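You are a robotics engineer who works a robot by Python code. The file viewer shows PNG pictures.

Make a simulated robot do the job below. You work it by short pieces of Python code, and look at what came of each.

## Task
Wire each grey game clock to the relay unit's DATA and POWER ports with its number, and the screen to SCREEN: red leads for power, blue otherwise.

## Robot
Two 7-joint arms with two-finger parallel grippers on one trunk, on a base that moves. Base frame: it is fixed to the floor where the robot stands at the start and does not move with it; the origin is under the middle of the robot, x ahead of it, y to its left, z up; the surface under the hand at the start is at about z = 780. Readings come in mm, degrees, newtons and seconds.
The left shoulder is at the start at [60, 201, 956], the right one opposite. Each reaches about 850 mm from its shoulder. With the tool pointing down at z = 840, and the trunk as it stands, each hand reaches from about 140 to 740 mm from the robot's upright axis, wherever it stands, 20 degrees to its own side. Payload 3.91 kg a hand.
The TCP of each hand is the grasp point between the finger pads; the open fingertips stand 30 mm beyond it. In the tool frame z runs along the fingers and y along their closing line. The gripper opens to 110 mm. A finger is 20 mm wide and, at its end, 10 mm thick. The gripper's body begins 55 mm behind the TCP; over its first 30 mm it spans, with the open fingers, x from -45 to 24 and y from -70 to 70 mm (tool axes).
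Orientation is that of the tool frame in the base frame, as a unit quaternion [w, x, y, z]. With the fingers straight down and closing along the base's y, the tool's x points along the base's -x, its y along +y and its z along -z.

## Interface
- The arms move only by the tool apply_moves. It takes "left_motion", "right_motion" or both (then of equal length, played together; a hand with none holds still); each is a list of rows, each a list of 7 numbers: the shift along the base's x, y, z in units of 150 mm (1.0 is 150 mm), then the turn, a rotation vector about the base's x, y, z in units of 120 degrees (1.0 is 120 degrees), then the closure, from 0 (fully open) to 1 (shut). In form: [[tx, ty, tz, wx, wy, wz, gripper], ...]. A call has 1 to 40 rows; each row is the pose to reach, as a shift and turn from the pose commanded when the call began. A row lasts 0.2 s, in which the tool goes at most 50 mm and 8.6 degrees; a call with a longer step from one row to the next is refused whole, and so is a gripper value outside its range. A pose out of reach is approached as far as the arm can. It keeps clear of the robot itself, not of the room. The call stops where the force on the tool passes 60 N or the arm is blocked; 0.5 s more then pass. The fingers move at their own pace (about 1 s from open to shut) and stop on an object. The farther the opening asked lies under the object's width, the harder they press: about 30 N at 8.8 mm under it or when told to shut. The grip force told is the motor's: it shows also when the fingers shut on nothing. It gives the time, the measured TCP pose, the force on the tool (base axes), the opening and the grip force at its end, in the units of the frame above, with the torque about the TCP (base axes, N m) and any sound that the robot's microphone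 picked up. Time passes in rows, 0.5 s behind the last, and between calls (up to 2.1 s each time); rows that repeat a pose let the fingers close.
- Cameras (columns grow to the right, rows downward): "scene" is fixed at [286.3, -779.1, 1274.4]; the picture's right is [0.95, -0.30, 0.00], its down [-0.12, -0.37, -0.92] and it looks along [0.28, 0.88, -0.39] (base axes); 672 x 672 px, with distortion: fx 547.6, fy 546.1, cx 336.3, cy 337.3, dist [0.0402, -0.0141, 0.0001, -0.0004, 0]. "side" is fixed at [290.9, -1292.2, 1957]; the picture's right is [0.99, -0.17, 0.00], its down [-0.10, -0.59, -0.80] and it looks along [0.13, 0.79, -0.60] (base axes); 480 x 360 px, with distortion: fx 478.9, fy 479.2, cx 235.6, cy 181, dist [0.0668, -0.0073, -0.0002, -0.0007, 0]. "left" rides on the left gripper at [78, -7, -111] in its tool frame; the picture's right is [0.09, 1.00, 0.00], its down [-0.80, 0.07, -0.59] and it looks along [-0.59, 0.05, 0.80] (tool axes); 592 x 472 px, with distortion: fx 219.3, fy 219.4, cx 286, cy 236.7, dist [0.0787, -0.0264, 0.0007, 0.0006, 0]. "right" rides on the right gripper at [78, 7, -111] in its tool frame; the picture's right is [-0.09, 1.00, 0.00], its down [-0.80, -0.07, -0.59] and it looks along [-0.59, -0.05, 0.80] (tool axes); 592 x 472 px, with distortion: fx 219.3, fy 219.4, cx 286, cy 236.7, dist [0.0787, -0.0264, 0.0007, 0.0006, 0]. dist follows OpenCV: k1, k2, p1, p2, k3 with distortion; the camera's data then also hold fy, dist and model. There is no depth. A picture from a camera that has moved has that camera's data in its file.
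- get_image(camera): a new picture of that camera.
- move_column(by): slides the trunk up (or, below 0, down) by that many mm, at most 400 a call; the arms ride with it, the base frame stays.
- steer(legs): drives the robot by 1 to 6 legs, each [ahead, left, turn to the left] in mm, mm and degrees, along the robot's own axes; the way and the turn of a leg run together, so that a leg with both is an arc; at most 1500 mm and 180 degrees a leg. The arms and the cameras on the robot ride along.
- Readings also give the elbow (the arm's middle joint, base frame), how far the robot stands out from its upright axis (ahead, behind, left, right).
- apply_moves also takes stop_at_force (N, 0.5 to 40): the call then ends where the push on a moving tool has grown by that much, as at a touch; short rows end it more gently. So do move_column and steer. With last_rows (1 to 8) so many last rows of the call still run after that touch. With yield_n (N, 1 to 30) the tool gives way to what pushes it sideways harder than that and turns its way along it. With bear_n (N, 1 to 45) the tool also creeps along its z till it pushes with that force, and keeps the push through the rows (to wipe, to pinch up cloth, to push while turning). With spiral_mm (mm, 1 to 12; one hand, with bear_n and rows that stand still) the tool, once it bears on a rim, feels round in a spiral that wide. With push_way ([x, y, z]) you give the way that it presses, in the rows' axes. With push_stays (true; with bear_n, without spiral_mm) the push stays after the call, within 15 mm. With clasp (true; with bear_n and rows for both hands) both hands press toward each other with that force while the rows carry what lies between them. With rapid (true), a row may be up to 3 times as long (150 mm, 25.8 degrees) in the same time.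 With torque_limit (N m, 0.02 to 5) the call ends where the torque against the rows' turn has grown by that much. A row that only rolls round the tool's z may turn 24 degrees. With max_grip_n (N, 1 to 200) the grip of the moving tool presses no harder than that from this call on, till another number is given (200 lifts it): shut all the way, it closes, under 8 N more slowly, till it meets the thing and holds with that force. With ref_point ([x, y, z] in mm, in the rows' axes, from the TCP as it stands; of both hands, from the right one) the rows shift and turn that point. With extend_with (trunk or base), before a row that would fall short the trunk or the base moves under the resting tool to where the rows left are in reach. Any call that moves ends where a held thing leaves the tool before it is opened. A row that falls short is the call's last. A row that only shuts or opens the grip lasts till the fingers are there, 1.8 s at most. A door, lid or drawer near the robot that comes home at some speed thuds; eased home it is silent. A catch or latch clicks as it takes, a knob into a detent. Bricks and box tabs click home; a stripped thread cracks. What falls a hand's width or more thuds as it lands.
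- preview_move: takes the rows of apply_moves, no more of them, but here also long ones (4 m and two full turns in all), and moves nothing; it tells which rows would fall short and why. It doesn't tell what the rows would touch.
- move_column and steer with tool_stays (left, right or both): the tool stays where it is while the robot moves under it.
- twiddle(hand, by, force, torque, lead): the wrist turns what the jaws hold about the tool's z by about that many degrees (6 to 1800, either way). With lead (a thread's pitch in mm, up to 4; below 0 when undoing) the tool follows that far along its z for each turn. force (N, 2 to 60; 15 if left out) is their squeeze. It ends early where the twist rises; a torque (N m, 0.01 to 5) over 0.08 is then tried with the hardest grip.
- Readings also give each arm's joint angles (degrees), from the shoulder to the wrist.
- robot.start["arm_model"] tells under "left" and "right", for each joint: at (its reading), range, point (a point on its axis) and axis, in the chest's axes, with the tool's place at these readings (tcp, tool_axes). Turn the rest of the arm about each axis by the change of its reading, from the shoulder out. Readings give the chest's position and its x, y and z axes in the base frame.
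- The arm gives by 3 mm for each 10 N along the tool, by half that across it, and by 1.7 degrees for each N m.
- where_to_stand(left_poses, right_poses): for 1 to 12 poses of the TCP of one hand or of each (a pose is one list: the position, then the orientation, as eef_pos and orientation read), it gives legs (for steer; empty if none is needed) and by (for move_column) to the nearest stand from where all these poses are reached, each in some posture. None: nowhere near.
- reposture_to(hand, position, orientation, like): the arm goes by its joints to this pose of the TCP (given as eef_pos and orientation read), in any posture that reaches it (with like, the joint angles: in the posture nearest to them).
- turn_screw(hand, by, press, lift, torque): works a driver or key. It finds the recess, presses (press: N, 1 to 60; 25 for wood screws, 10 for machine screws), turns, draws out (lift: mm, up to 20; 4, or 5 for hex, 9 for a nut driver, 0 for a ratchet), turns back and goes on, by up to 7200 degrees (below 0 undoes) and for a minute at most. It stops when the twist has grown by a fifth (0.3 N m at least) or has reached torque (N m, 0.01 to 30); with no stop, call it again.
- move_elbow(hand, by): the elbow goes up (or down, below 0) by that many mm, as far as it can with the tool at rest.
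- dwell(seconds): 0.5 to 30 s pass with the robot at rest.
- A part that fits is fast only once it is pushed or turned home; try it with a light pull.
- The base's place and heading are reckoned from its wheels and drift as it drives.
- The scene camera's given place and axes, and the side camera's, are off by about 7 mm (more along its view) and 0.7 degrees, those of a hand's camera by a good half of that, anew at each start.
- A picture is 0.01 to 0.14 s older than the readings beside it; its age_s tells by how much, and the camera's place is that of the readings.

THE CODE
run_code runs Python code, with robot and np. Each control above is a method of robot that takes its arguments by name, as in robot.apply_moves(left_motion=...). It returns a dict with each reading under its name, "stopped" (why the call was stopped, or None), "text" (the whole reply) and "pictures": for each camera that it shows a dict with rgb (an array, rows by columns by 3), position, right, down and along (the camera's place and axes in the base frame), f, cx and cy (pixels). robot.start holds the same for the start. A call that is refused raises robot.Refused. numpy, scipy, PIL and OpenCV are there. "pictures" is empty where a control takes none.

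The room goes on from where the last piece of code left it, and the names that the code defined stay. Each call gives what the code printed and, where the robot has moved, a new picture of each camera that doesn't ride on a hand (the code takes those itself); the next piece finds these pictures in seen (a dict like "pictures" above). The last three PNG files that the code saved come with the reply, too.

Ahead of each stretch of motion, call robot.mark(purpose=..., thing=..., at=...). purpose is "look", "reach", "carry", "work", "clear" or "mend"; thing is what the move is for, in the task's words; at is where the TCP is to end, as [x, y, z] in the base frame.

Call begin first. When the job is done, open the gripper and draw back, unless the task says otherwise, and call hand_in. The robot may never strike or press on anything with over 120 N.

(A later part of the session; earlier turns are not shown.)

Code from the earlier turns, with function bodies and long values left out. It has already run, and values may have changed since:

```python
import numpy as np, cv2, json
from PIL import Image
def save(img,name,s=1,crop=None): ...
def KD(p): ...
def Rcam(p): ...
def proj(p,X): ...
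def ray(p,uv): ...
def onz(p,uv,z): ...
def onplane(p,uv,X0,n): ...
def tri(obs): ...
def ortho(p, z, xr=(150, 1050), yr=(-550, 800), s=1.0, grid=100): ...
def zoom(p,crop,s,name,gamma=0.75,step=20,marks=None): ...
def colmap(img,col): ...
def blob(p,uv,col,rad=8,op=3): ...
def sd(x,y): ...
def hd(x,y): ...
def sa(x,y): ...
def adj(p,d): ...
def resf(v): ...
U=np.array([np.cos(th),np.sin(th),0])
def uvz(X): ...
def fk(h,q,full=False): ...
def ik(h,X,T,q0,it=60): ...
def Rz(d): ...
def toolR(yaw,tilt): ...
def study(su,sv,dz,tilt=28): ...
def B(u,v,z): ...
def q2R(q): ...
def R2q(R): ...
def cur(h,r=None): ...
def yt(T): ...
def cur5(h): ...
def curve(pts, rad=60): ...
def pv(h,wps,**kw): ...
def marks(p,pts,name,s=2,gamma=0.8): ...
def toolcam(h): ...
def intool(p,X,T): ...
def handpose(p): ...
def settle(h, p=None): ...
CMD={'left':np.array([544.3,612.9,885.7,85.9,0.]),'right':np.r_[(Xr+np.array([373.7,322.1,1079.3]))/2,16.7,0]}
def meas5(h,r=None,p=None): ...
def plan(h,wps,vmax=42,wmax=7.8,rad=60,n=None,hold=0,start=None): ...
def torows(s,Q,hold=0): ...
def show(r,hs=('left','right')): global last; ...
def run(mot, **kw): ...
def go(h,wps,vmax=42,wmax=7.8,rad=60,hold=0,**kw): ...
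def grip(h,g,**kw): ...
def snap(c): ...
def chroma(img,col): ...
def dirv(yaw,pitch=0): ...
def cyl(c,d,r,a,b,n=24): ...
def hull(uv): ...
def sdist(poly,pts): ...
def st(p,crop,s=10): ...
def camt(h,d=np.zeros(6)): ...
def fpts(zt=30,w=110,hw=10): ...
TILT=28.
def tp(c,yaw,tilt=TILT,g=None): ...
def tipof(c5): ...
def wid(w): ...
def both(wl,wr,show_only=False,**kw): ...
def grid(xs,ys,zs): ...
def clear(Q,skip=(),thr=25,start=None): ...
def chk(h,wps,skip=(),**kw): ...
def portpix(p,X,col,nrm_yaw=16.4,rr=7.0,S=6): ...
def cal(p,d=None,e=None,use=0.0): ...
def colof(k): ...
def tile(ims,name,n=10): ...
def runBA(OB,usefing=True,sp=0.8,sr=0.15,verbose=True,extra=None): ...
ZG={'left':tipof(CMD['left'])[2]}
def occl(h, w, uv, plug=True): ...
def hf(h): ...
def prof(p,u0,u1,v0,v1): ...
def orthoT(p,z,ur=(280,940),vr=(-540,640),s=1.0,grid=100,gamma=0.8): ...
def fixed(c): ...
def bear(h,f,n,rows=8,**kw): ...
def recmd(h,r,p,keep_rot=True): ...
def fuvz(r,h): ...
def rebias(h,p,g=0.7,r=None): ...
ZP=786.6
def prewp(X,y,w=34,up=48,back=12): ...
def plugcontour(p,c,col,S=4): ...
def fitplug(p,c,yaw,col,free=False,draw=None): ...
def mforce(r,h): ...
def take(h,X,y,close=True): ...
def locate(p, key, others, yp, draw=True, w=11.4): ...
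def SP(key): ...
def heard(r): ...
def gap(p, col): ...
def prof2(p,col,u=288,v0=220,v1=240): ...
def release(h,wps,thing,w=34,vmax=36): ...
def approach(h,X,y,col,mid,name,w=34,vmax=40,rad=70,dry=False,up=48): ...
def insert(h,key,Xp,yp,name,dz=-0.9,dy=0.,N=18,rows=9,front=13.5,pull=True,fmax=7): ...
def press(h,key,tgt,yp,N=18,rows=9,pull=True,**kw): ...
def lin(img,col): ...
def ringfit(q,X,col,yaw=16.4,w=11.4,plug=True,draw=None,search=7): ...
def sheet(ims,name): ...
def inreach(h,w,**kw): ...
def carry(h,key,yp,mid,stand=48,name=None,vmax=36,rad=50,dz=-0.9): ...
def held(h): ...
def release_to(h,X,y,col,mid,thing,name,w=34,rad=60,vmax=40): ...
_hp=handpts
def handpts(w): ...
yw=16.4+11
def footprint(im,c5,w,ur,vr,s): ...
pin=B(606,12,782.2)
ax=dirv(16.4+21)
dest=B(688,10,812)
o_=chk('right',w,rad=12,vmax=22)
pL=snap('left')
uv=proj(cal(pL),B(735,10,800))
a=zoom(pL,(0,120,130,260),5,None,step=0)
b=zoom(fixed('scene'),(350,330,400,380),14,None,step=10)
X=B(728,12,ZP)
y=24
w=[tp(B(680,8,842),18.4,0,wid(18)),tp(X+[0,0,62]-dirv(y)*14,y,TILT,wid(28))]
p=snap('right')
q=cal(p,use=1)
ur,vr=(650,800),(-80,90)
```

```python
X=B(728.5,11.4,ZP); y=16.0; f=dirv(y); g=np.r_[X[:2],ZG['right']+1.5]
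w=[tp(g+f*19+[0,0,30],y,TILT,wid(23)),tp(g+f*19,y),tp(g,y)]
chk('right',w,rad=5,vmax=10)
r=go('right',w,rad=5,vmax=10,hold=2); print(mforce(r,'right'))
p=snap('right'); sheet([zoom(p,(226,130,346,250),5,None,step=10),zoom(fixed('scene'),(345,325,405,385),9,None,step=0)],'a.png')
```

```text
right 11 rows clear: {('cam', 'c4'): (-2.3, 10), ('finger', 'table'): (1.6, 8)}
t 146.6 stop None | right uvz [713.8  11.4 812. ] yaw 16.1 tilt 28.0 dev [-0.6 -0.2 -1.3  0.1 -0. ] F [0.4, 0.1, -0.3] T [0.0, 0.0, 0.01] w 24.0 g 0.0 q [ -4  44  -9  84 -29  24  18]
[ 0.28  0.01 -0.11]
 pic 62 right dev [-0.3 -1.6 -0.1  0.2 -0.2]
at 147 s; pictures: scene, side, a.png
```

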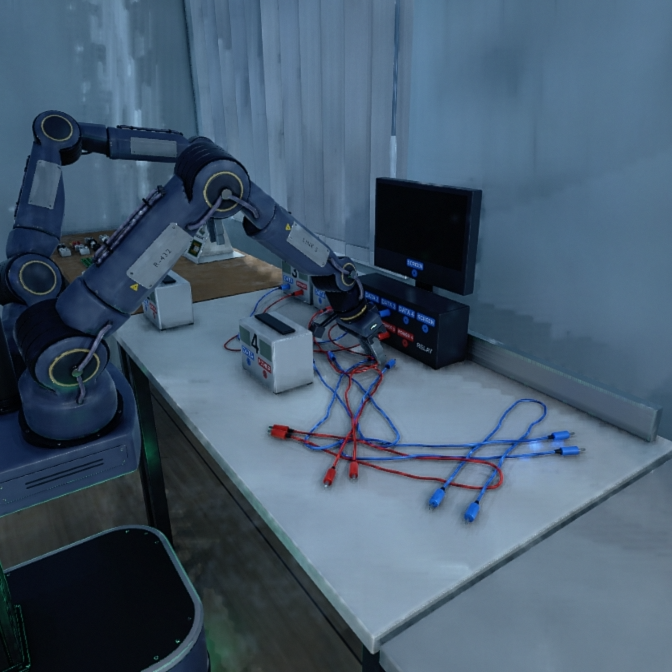

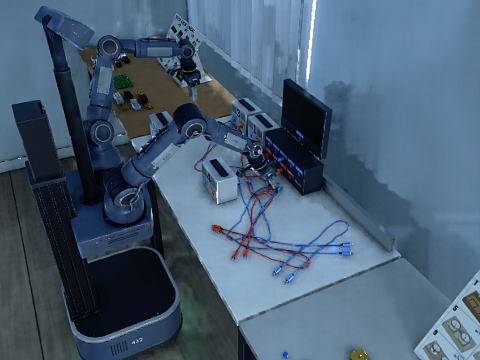

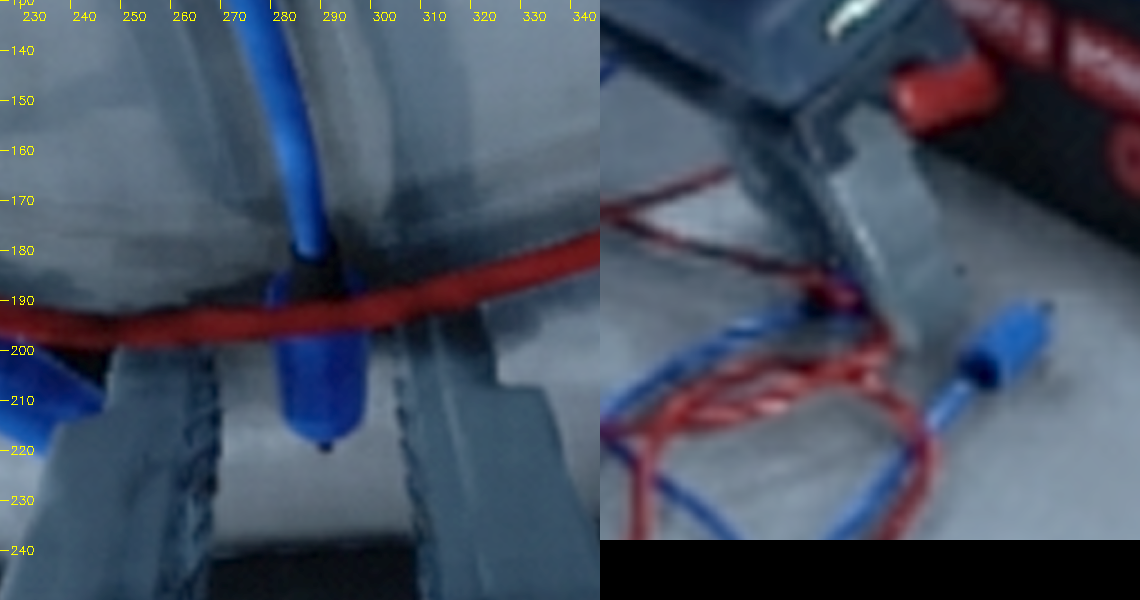

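```python
g=tipof(CMD['right'])-f*2.5+dirv(y+90)*0.8; g[2]=785.5
r=go('right',[tp(g,y)],hold=2); fz=mforce(r,'right'); print(fz)
if np.linalg.norm(fz[:2])<2 and fz[2]<5:
    r=grip('right',1.0); p=snap('right'); sheet([st(p,(255,175,325,245),6)],'a.png')
```

```text
t 147.3 stop None | right uvz [710.9  12.4 811.3] yaw 16.1 tilt 28.0 dev [-1.  -0.2 -0.7  0.1 -0. ] F [0.5, -0.8, 0.4] T [0.01, 0.0, 0.0] w 24.0 g 0.1 q [ -4  44  -9  85 -29  24  18]
[ 0.67 -0.03  0.35]
t 148.1 stop None | right uvz [710.4  12.3 811.4] yaw 16.3 tilt 28.0 dev [-1.5 -0.4 -0.6  0.3  0. ] F [0.6, -0.5, -0.5] T [-0.03, -0.05, -0.02] w 11.5 g 29.9 q [ -4  44  -9  85 -29  24  18]
 pic 63 right dev [ 0.4  0.6  0.4  0.1 -0.2]
at 148 s; pictures: scene, side, a.png
```

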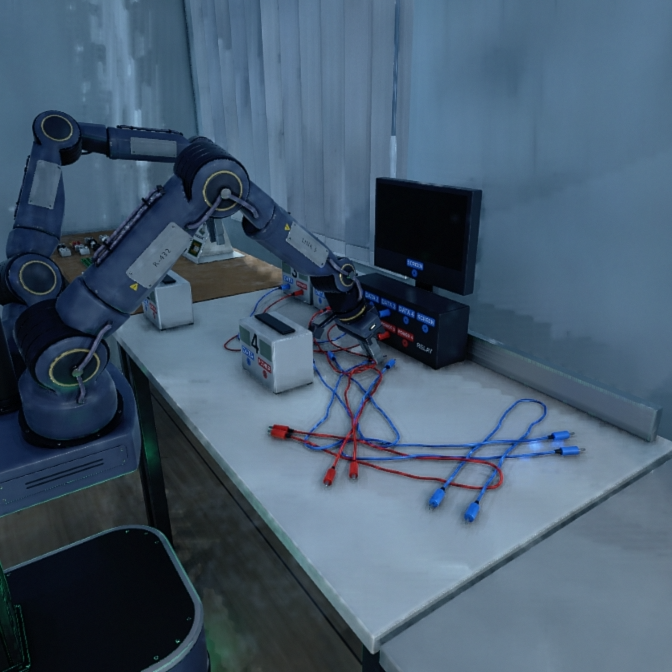

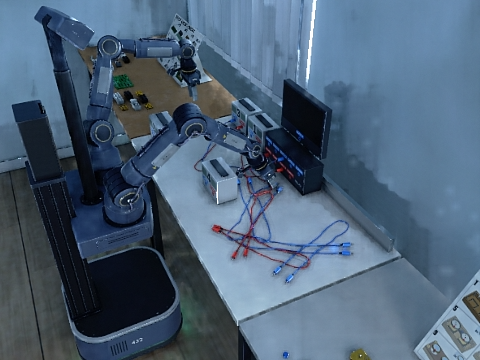

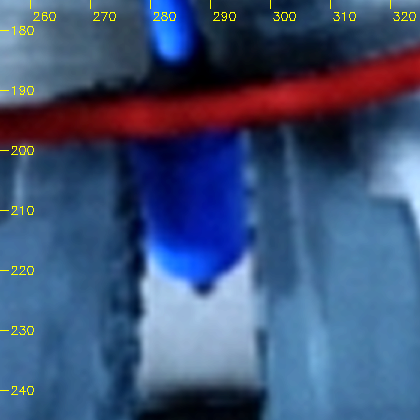

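```python
t0=tipof(CMD['right']); yp=16.7
mid=[tp(t0+U*14+[0,0,25],16),tp(B(744,15,905),yp),tp(B(744,165,905),yp)]
p=carry('right','D1',yp,mid,name='blue lead to DATA 1',rad=35,vmax=26)
Xp,yq=locate(p,'D1',['D2','D4','P2','P4'],yp); sheet([st(p,(255,175,325,245),5),p['rgb']],'b.png')
```

```text
right 13 rows clear: {('finger', 'table'): (4.4, 0), ('cam', 'c4'): (-2.5, 0)}
Traceback (most recent call last):
  File "code71", line 4, in <module>
    p=carry('right','D1',yp,mid,name='blue lead to DATA 1',rad=35,vmax=26)
  File "code57", line 11, in carry
    assert all(v[0]>3 for v in o.values()) and inreach(h,w,rad=rad,vmax=vmax)
           ^^^^^^^^^^^^^^^^^^^^^^^^^^^^^^^^^^^^^^^^^^^^^^^^^^^^^^^^^^^^^^^^^^
AssertionError
at 148 s; pictures: none, as the robot has not moved
```

```python
def handpts(w):
    d=_hp(w); g_=grid([-2,12,25],[-20,0,20],[-13,0,13])
    d['cam']=np.array([78,0,-111.])+np.outer(g_[:,0],[0.59,0,-0.8])+np.outer(g_[:,1],[0,1,0])+np.outer(g_[:,2],[0.8,0,0.59]); return d
p=carry('right','D1',yp,mid,name='blue lead to DATA 1',rad=35,vmax=26)
Xp,yq=locate(p,'D1',['D2','D4','P2','P4'],yp); sheet([st(p,(255,175,325,245),5),p['rgb']],'b.png')
```

```text
right 13 rows clear: {('finger', 'table'): (4.4, 0), ('cam', 'c4'): (5.3, 0)}
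t 151.2 stop None | right uvz [731.1 182.4 888.3] yaw 16.7 tilt 28.0 dev [-0.5 -1.  -1.1  0.  -0. ] F [0.1, -0.2, 0.0] T [-0.07, 0.02, 0.02] w 11.5 g 30.4 q [-23  50  -7  71 -32  42  35]
 pic 64 right dev [-0.1 -1.8 -0.4 -0.1  0. ]
   D1 [292.12 236.73] 1.027 47 0.08
   D2 [224.3  241.33] 1.044 66 0.09
   D4 [ 87.13 251.01] 1.036 72 0.08
   P2 [228.48 192.01] 1.032 71 0.1
   P4 [106.35 200.26] 1.05 33 0.19
  port [797.87 184.24 864.45] yaw 16.4 +- [0.96 0.19 0.4  0.29] res [ 0.1 -0.  -0.   0.2  0.2 -0.3 -0.1 -0.  -0.3  0.   0.3 -0.1] rel to tip [51.87  0.73  1.52]
at 151 s; pictures: scene, side, a.png, b.png
```

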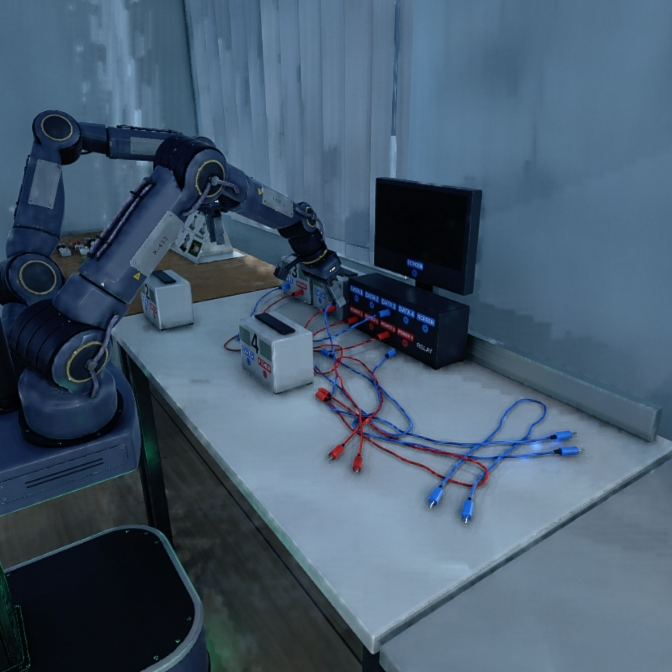

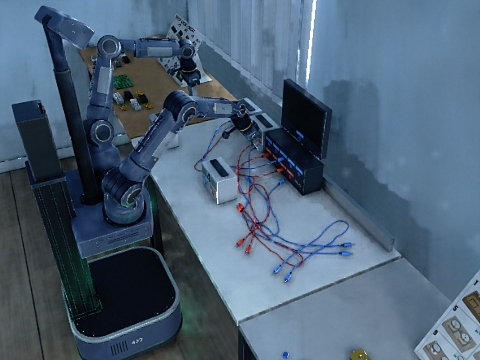

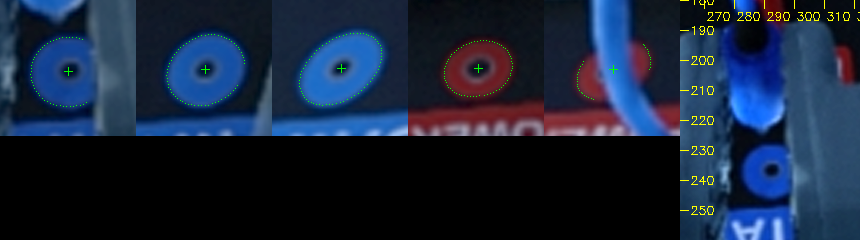

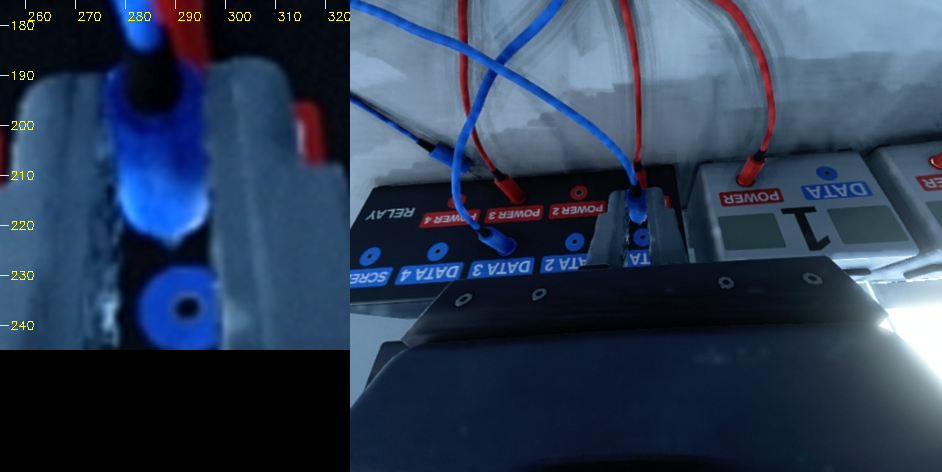

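```python
ok=insert('right','D1',Xp,16.5,'blue plug into DATA 1',dz=-0.6,dy=0.3,front=14)
if ok:
    pR=release('right',[tp(B(690,120,975),16,20),tp(B(570,-90,990),16,0)],'blue plug in DATA 1')
    Image.fromarray(orthoT(cal(pR),783,(400,810),(-420,200),2.2,gamma=0.9)).save('a.png')
```

```text
t 153.2 stop None | right uvz [762.3 184.7 889.3] yaw 16.8 tilt 27.5 dev [-2.  -0.4 -1.   0.3 -0.5] F [-4.9, -3.7, -1.3] T [-0.08, 0.19, 0.0] w 11.5 g 29.6 q [-21  55  -5  61 -30  46  31]
  lead-in force [-5.6 -0.9 -1.4]
t 155.3 stop None | right uvz [770.  183.9 889.5] yaw 16.5 tilt 27.2 dev [ 5.7  1.  -0.8  0.  -0.8] F [-12.5, -5.0, 1.3] T [-0.12, 0.27, -0.06] w 11.4 g 29.6 q [-20  56  -5  57 -30  48  30]
  # heard: snap
 pic 65 right dev [ 6.   0.8  0.8  0.1 -1. ]
  heard ['heard: snap'] F [-13.4  -1.2   1.3] tip to first port place -14.0
t 157.0 stop None | right uvz [769.6 184.3 889.1] yaw 16.7 tilt 27.7 dev [ 2.5  0.6 -1.2  0.2 -0.3] F [1.5, 0.3, -6.3] T [-0.05, 0.11, 0.02] w 11.4 g 30.0 q [-20  56  -5  59 -30  47  30]
  pull [ 1.2 -0.9 -4.6] []
 pic 66 right dev [ 2.1  0.4  0.1  0.  -0.3]
t 159.3 stop None | right uvz [768.3 184.  889.3] yaw 16.7 tilt 27.8 dev [ 1.4 -0.1 -1.   0.2 -0.2] F [0.8, 0.0, 0.2] T [0.03, -0.03, -0.01] w 33.5 g 0.0 q [-20  56  -5  59 -30  47  31]
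 pic 67 right dev [ 1.7 -0.5 -1.7  0.  -0.2]
right 11 rows clear: {('finger', 'rel'): (7.4, 0)}
t 163.1 stop None | right uvz [ 569.7  -89.  1021.5] yaw 16.2 tilt -0.2 dev [-0.6  0.9  1.5  0.2 -0.2] F [0.0, -0.3, 0.0] T [0.0, 0.0, 0.0] w 33.5 g 0.0 q [  0  21  -6  72 -18  85  -4]
 pic 68 right dev [ 1.1  1.4  1.6  0.  -0.3]
at 163 s; pictures: scene, side, b.png, a.png
```

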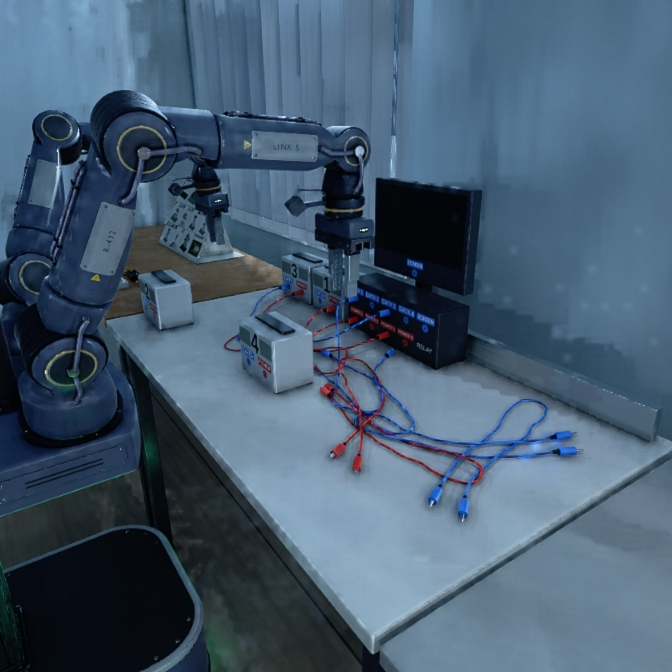

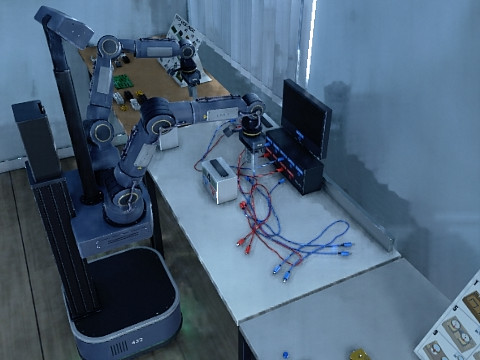

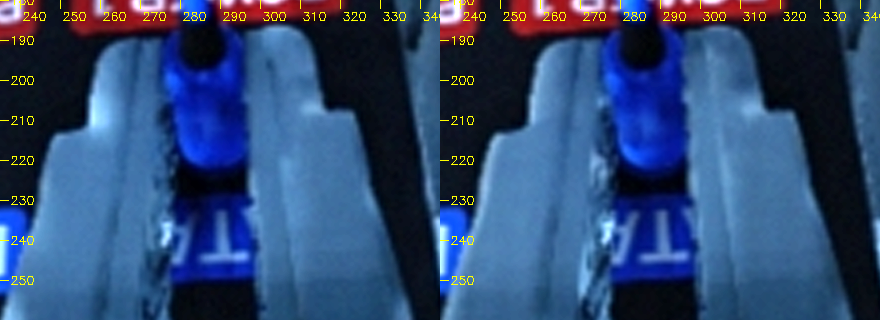

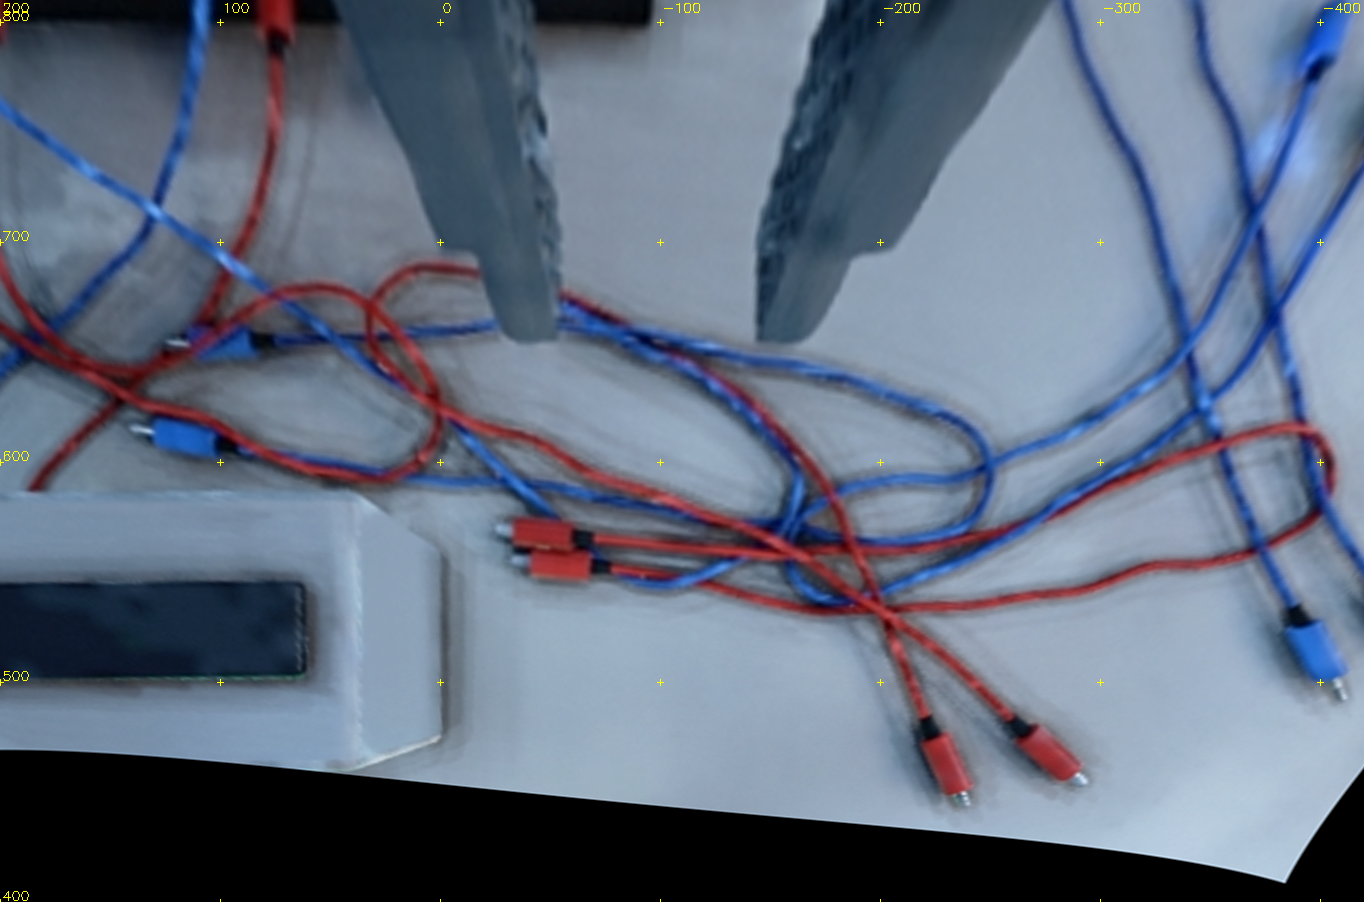

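```python
sc=fixed('scene')
Image.fromarray(orthoT(cal(pR,use=0.5),784,(490,700),(-300,20),4.4,grid=50,gamma=0.8)).save('a.png')
zoom(sc,(308,335,438,445),10,'b.png',gamma=0.9,step=0)
b=fitplug(sc,B(750,-2,ZP),52,'b'); print(uvz(b[0]),b[1])
```

```text
[751.52   6.48 786.6 ] -140.62108994293507
at 163 s; pictures: a.png, b.png
```

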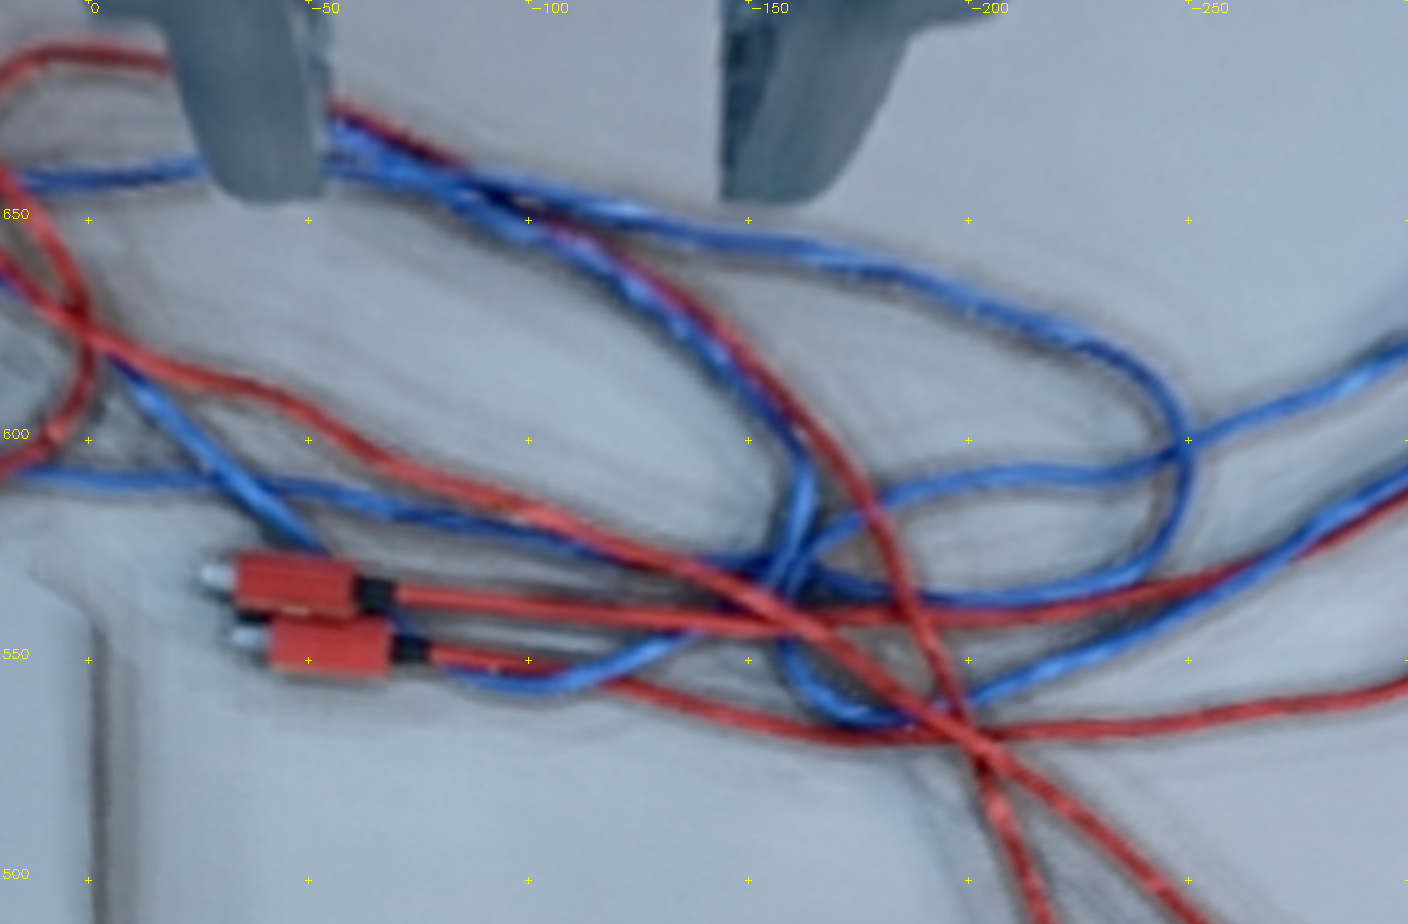

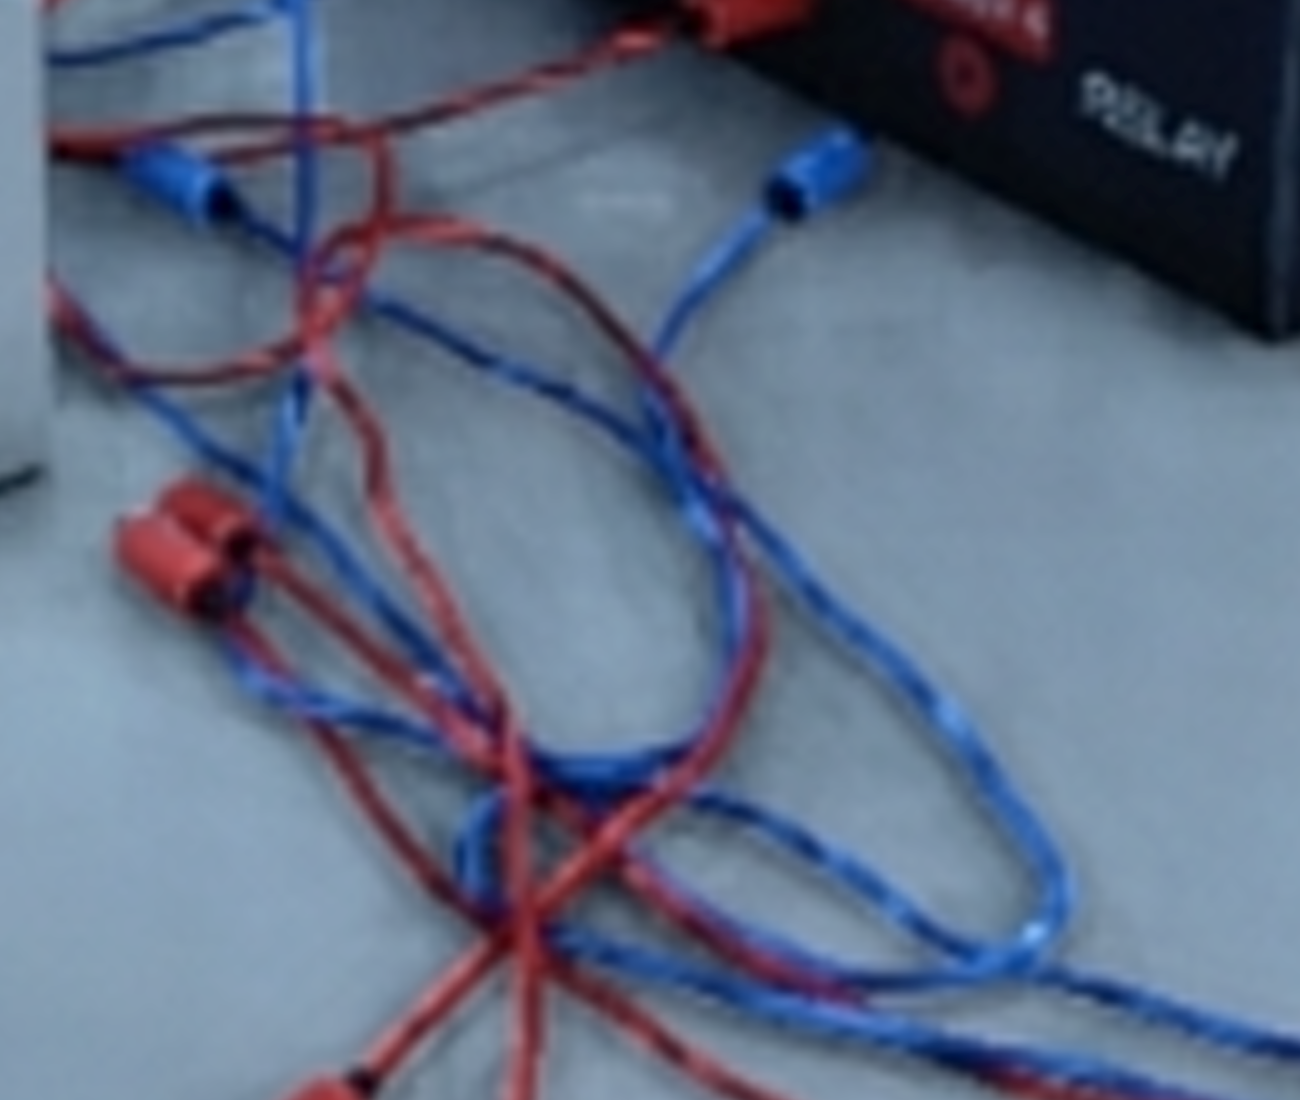

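```python
rebias('right',pR,0.4)
def over(h,pin,yw,tl,name,w=17,mid=(),up=52,ur=None,vr=None,vmax=36):
    wp=list(mid)+[tp(pin+[0,0,up],yw,tl,wid(w))]
    o=chk(h,wp,vmax=vmax); assert all(v[0]>3 for v in o.values()) and inreach(h,wp,vmax=vmax)
    robot.mark(purpose='reach',thing=name,at=tp(pin,yw,tl)[:3])
    go(h,wp,vmax=vmax); p=snap(h); q=cal(p,use=1); c=uvz(pin)
    ur=(int(c[0]/10)*10-70,int(c[0]/10)*10+70); vr=(int(c[1]/10)*10-90,int(c[1]/10)*10+90)
    Image.fromarray(footprint(orthoT(q,783,ur,vr,4,grid=20,gamma=0.7),np.array(tp(pin,yw,tl)),w,ur,vr,4)).save('a.png'); return p
pin=B(660.5,-18,782); yw=16.4+93
p=over('right',pin,yw,8,'blue lead, to draw out its buried plug',mid=[tp(B(640,-45,900),85,6)])
```

```text
right 14 rows clear: {}
t 167.1 stop None | right uvz [661.4 -23.9 863.5] yaw 109.3 tilt 8.0 dev [ 1.1 -1.5 -0.2 -0.1 -0. ] F [0.3, -0.6, -0.2] T [0.01, 0.01, 0.01] w 16.9 g 0.0 q [ 12  44  12  67 -22  71 -88]
 pic 69 right dev [-0.1 -1.2 -0.2 -0.3 -0.1]
at 167 s; pictures: scene, side, a.png
```

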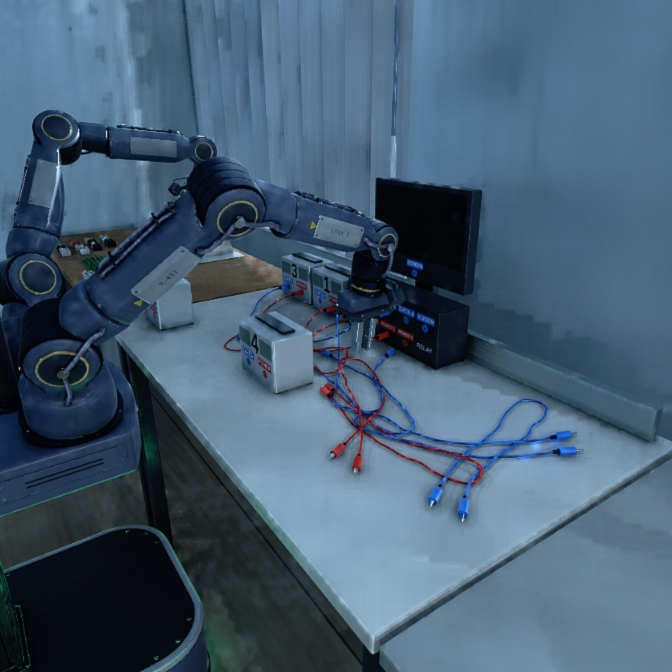

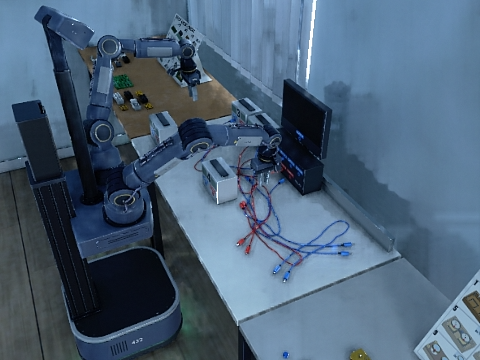

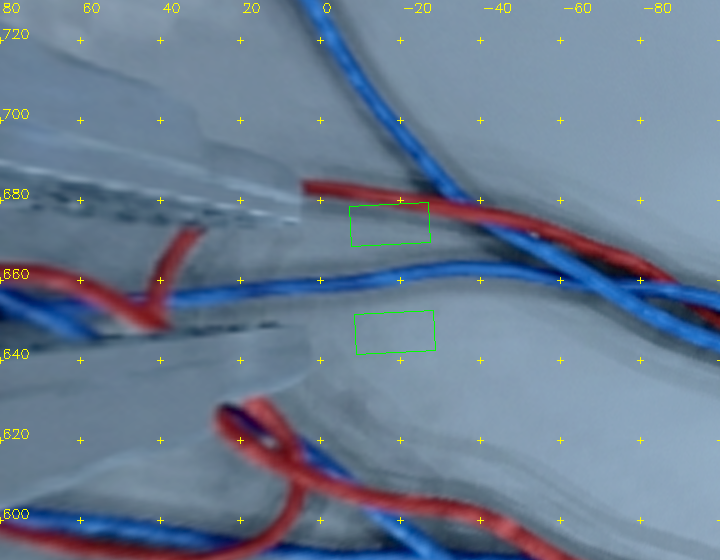

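```python
zoom(p,(220,0,380,130),8,'a.png',gamma=0.8,step=0)
```

```text
at 167 s; pictures: a.png
```

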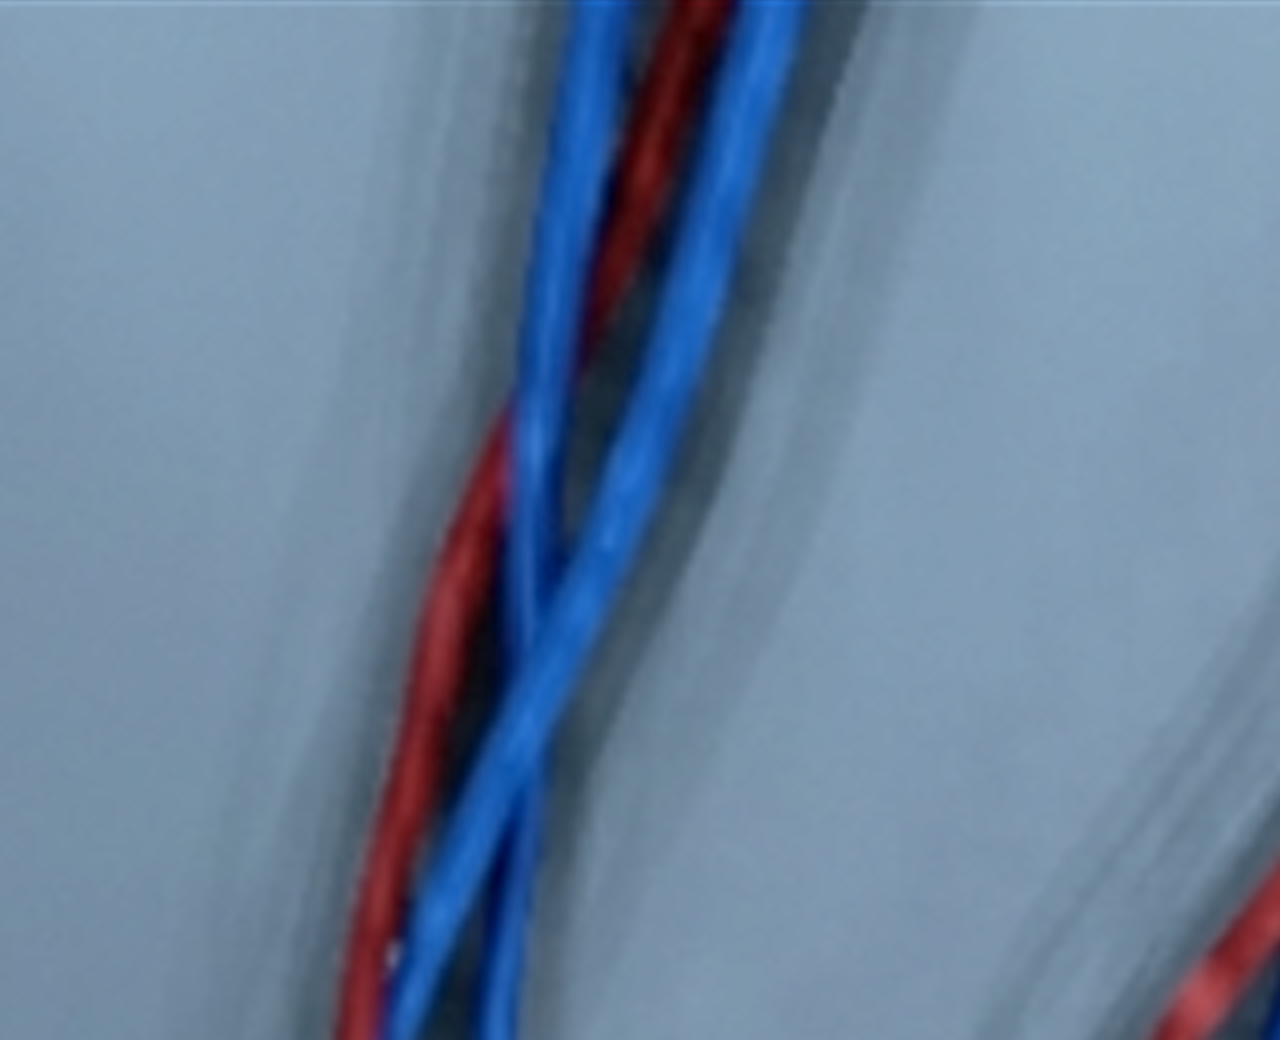

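```python
pin=B(640.5,-168,782.8); yw=16.4+79
p=over('right',pin,yw,-16,'blue lead, to draw out its buried plug',up=48)
```

```text
right 6 rows clear: {}
t 168.9 stop None | right uvz [ 641.3 -161.5  859.9] yaw 95.4 tilt -16.1 dev [-0.3 -1.8  0.3 -0.  -0.1] F [0.4, -0.5, 0.0] T [0.01, -0.03, 0.03] w 16.9 g 0.1 q [ 10  43  -2  67 -37  70 -77]
 pic 70 right dev [ 0.7 -1.8  0.2 -0.  -0.2]
at 169 s; pictures: scene, side, a.png
```

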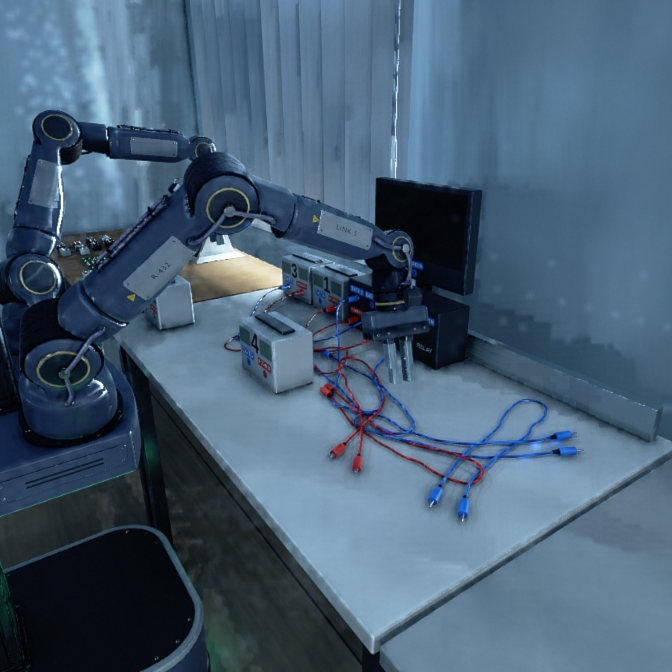

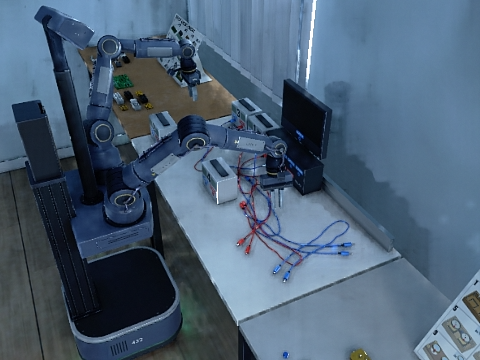

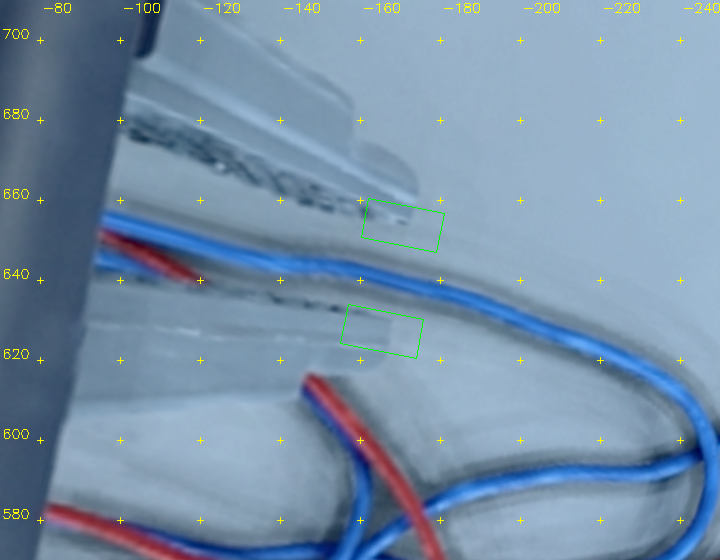

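```python
pin=B(640.3,-168,781.7)
r=go('right',[tp(pin+[0,0,18],yw,-10),tp(pin,yw,-8)],vmax=16,rad=8,hold=2); print(mforce(r,'right'))
r=grip('right',1.0); assert 1.2<last['right_gripper_width']<4.5
robot.mark(purpose='work',thing='blue lead, draw its plug out of the heap',at=tp(B(660,-420,802),16.4+90,-30)[:3])
w=[tp(B(646,-195,800),yw+4,-12),tp(B(655,-290,802),16.4+88,-20)]
assert inreach('right',w+[tp(B(660,-425,802),16.4+90,-30)])
r=go('right',w,vmax=16,rad=15,hold=2); print(fuvz(r,'right'))
zoom(fixed('scene'),(300,320,480,470),6,'a.png',step=0,gamma=0.9)
```

```text
t 170.3 stop None | right uvz [ 639.3 -164.6  810.9] yaw 95.3 tilt -8.1 dev [-1.5 -1.2 -0.5 -0.1 -0.1] F [-0.3, -1.1, 1.8] T [-0.01, 0.0, 0.0] w 16.8 g 0.1 q [ 17  45   1  68 -31  64 -81]
[ 0.07 -0.45  1.71]
t 171.2 stop None | right uvz [ 641.  -163.9  810.5] yaw 95.3 tilt -8.1 dev [-0.1 -0.1 -0.9 -0.1 -0.1] F [-0.4, -0.1, 2.3] T [0.01, -0.04, 0.0] w 3.0 g 30.0 q [ 17  45   1  68 -31  64 -81]
t 173.7 stop None | right uvz [ 654.3 -282.2  830.3] yaw 104.6 tilt -20.1 dev [-0.3 -2.7  0.1  0.2 -0.1] F [-0.7, 0.0, -0.4] T [0.02, 0.02, -0.05] w 2.8 g 30.0 q [ 22  49  -2  54 -39  66 -98]
[ 0.2  0.4 -0.1]
at 174 s; pictures: scene, side, a.png
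```

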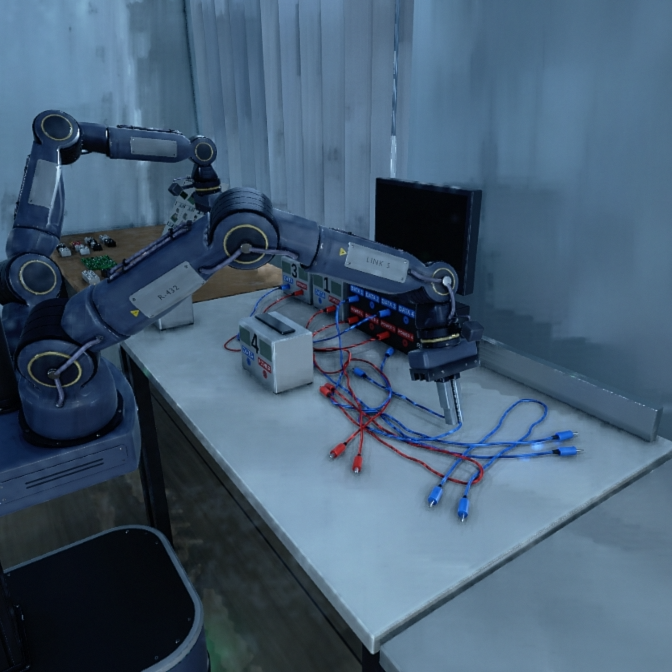

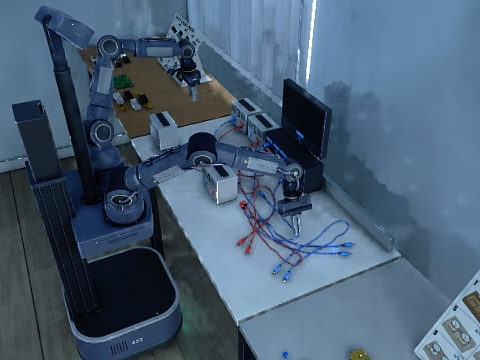

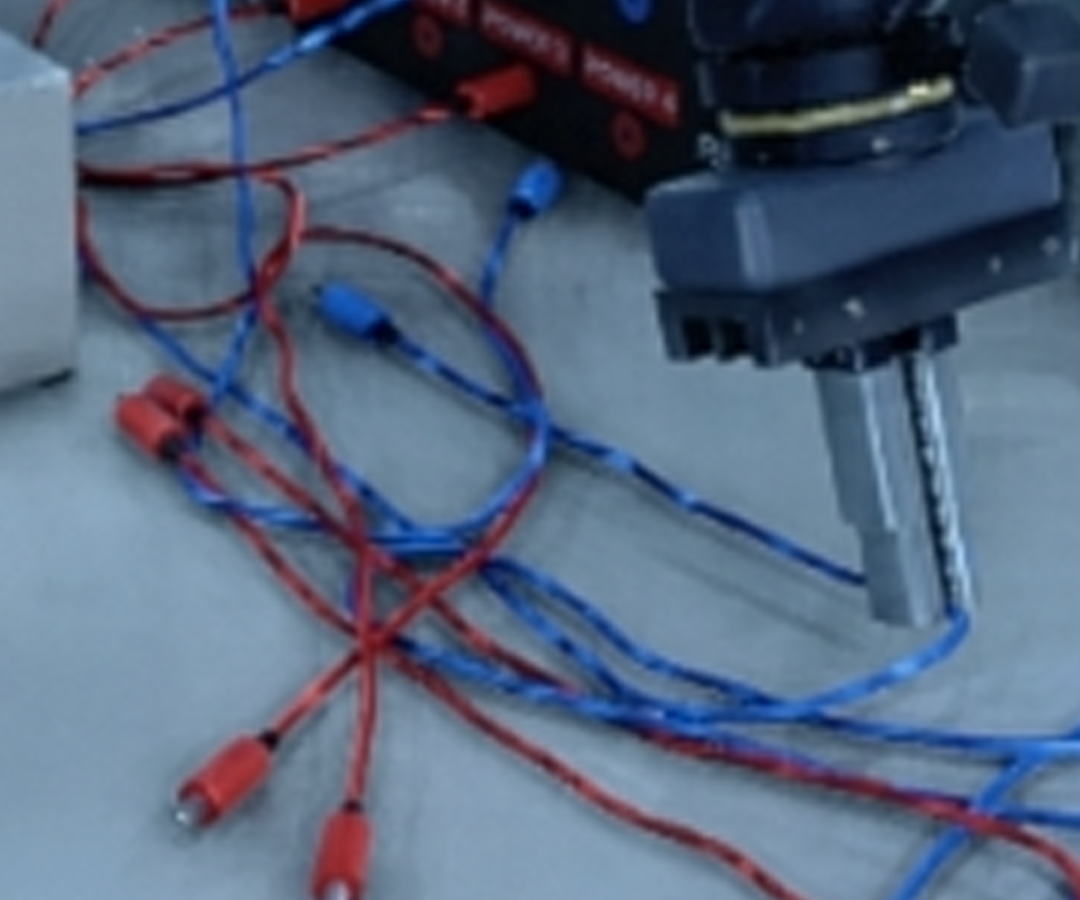

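```python
r=go('right',[tp(B(662,-425,802),16.4+90,-30)],vmax=14,hold=2); print(fuvz(r,'right'))
zoom(fixed('scene'),(300,320,480,470),5,'a.png',step=0,gamma=0.9)
```

```text
t 176.9 stop None | right uvz [ 661.6 -411.5  829.2] yaw 106.0 tilt -30.1 dev [ 0.1 -1.6  1.2 -0.4 -0.1] F [0.7, 0.6, 0.1] T [0.0, 0.02, 0.0] w 2.8 g 30.2 q [  30   61   -5   28  -41   67 -112]
[0.3 0.1 0.3]
at 177 s; pictures: scene, side, a.png
```

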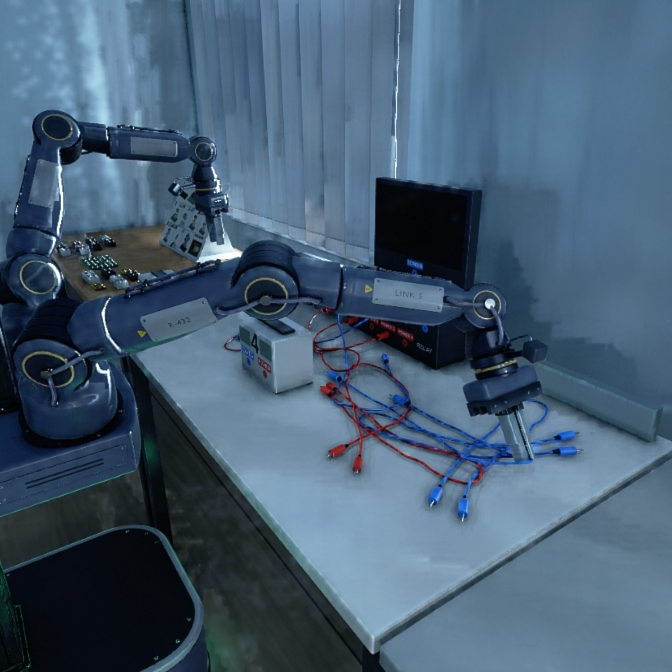

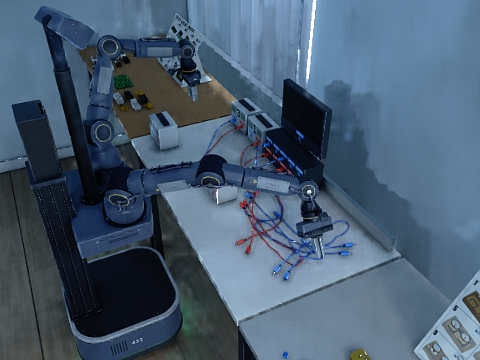

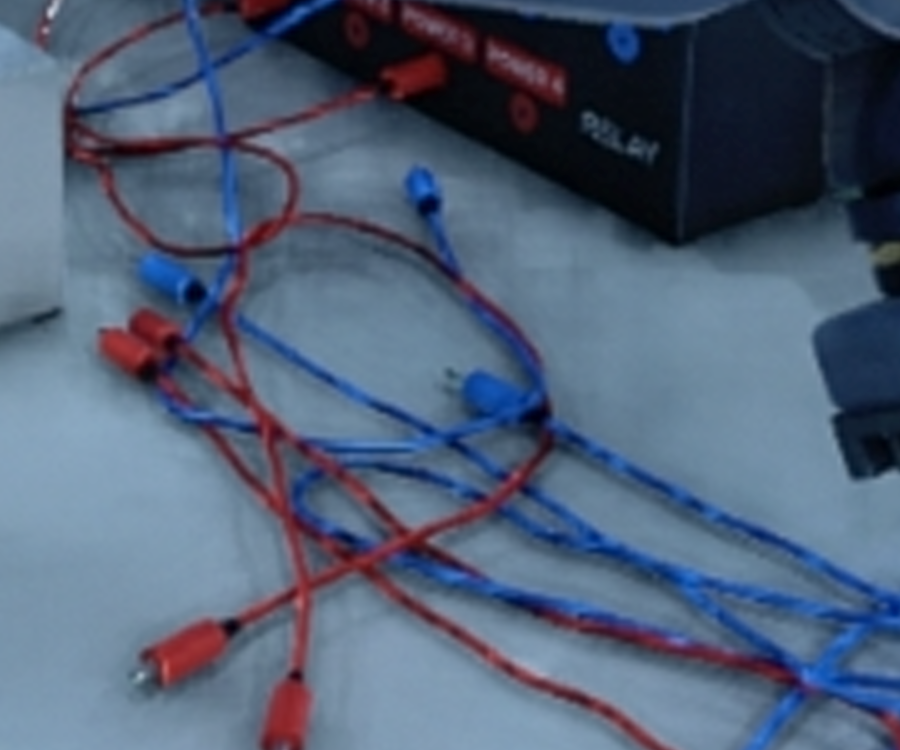

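```python
w=[tp(B(660,-405,900),106.4,-32),tp(B(652,-368,1000),106.4,-35)]
assert inreach('right',w,vmax=20)
r=go('right',w,vmax=20,hold=2); print(fuvz(r,'right'))
zoom(fixed('scene'),(300,320,480,480),5,'a.png',step=0,gamma=0.9)
```

```text
t 179.8 stop None | right uvz [ 651.5 -351.6 1026. ] yaw 106.3 tilt -35.0 dev [-0.2 -0.9  1.4 -0.1 -0. ] F [0.1, 0.3, -1.2] T [0.05, 0.03, 0.02] w 2.8 g 29.7 q [  17   45   -8   30  -45   83 -114]
[ 0.   0.5 -0.5]
at 180 s; pictures: scene, side, a.png
```

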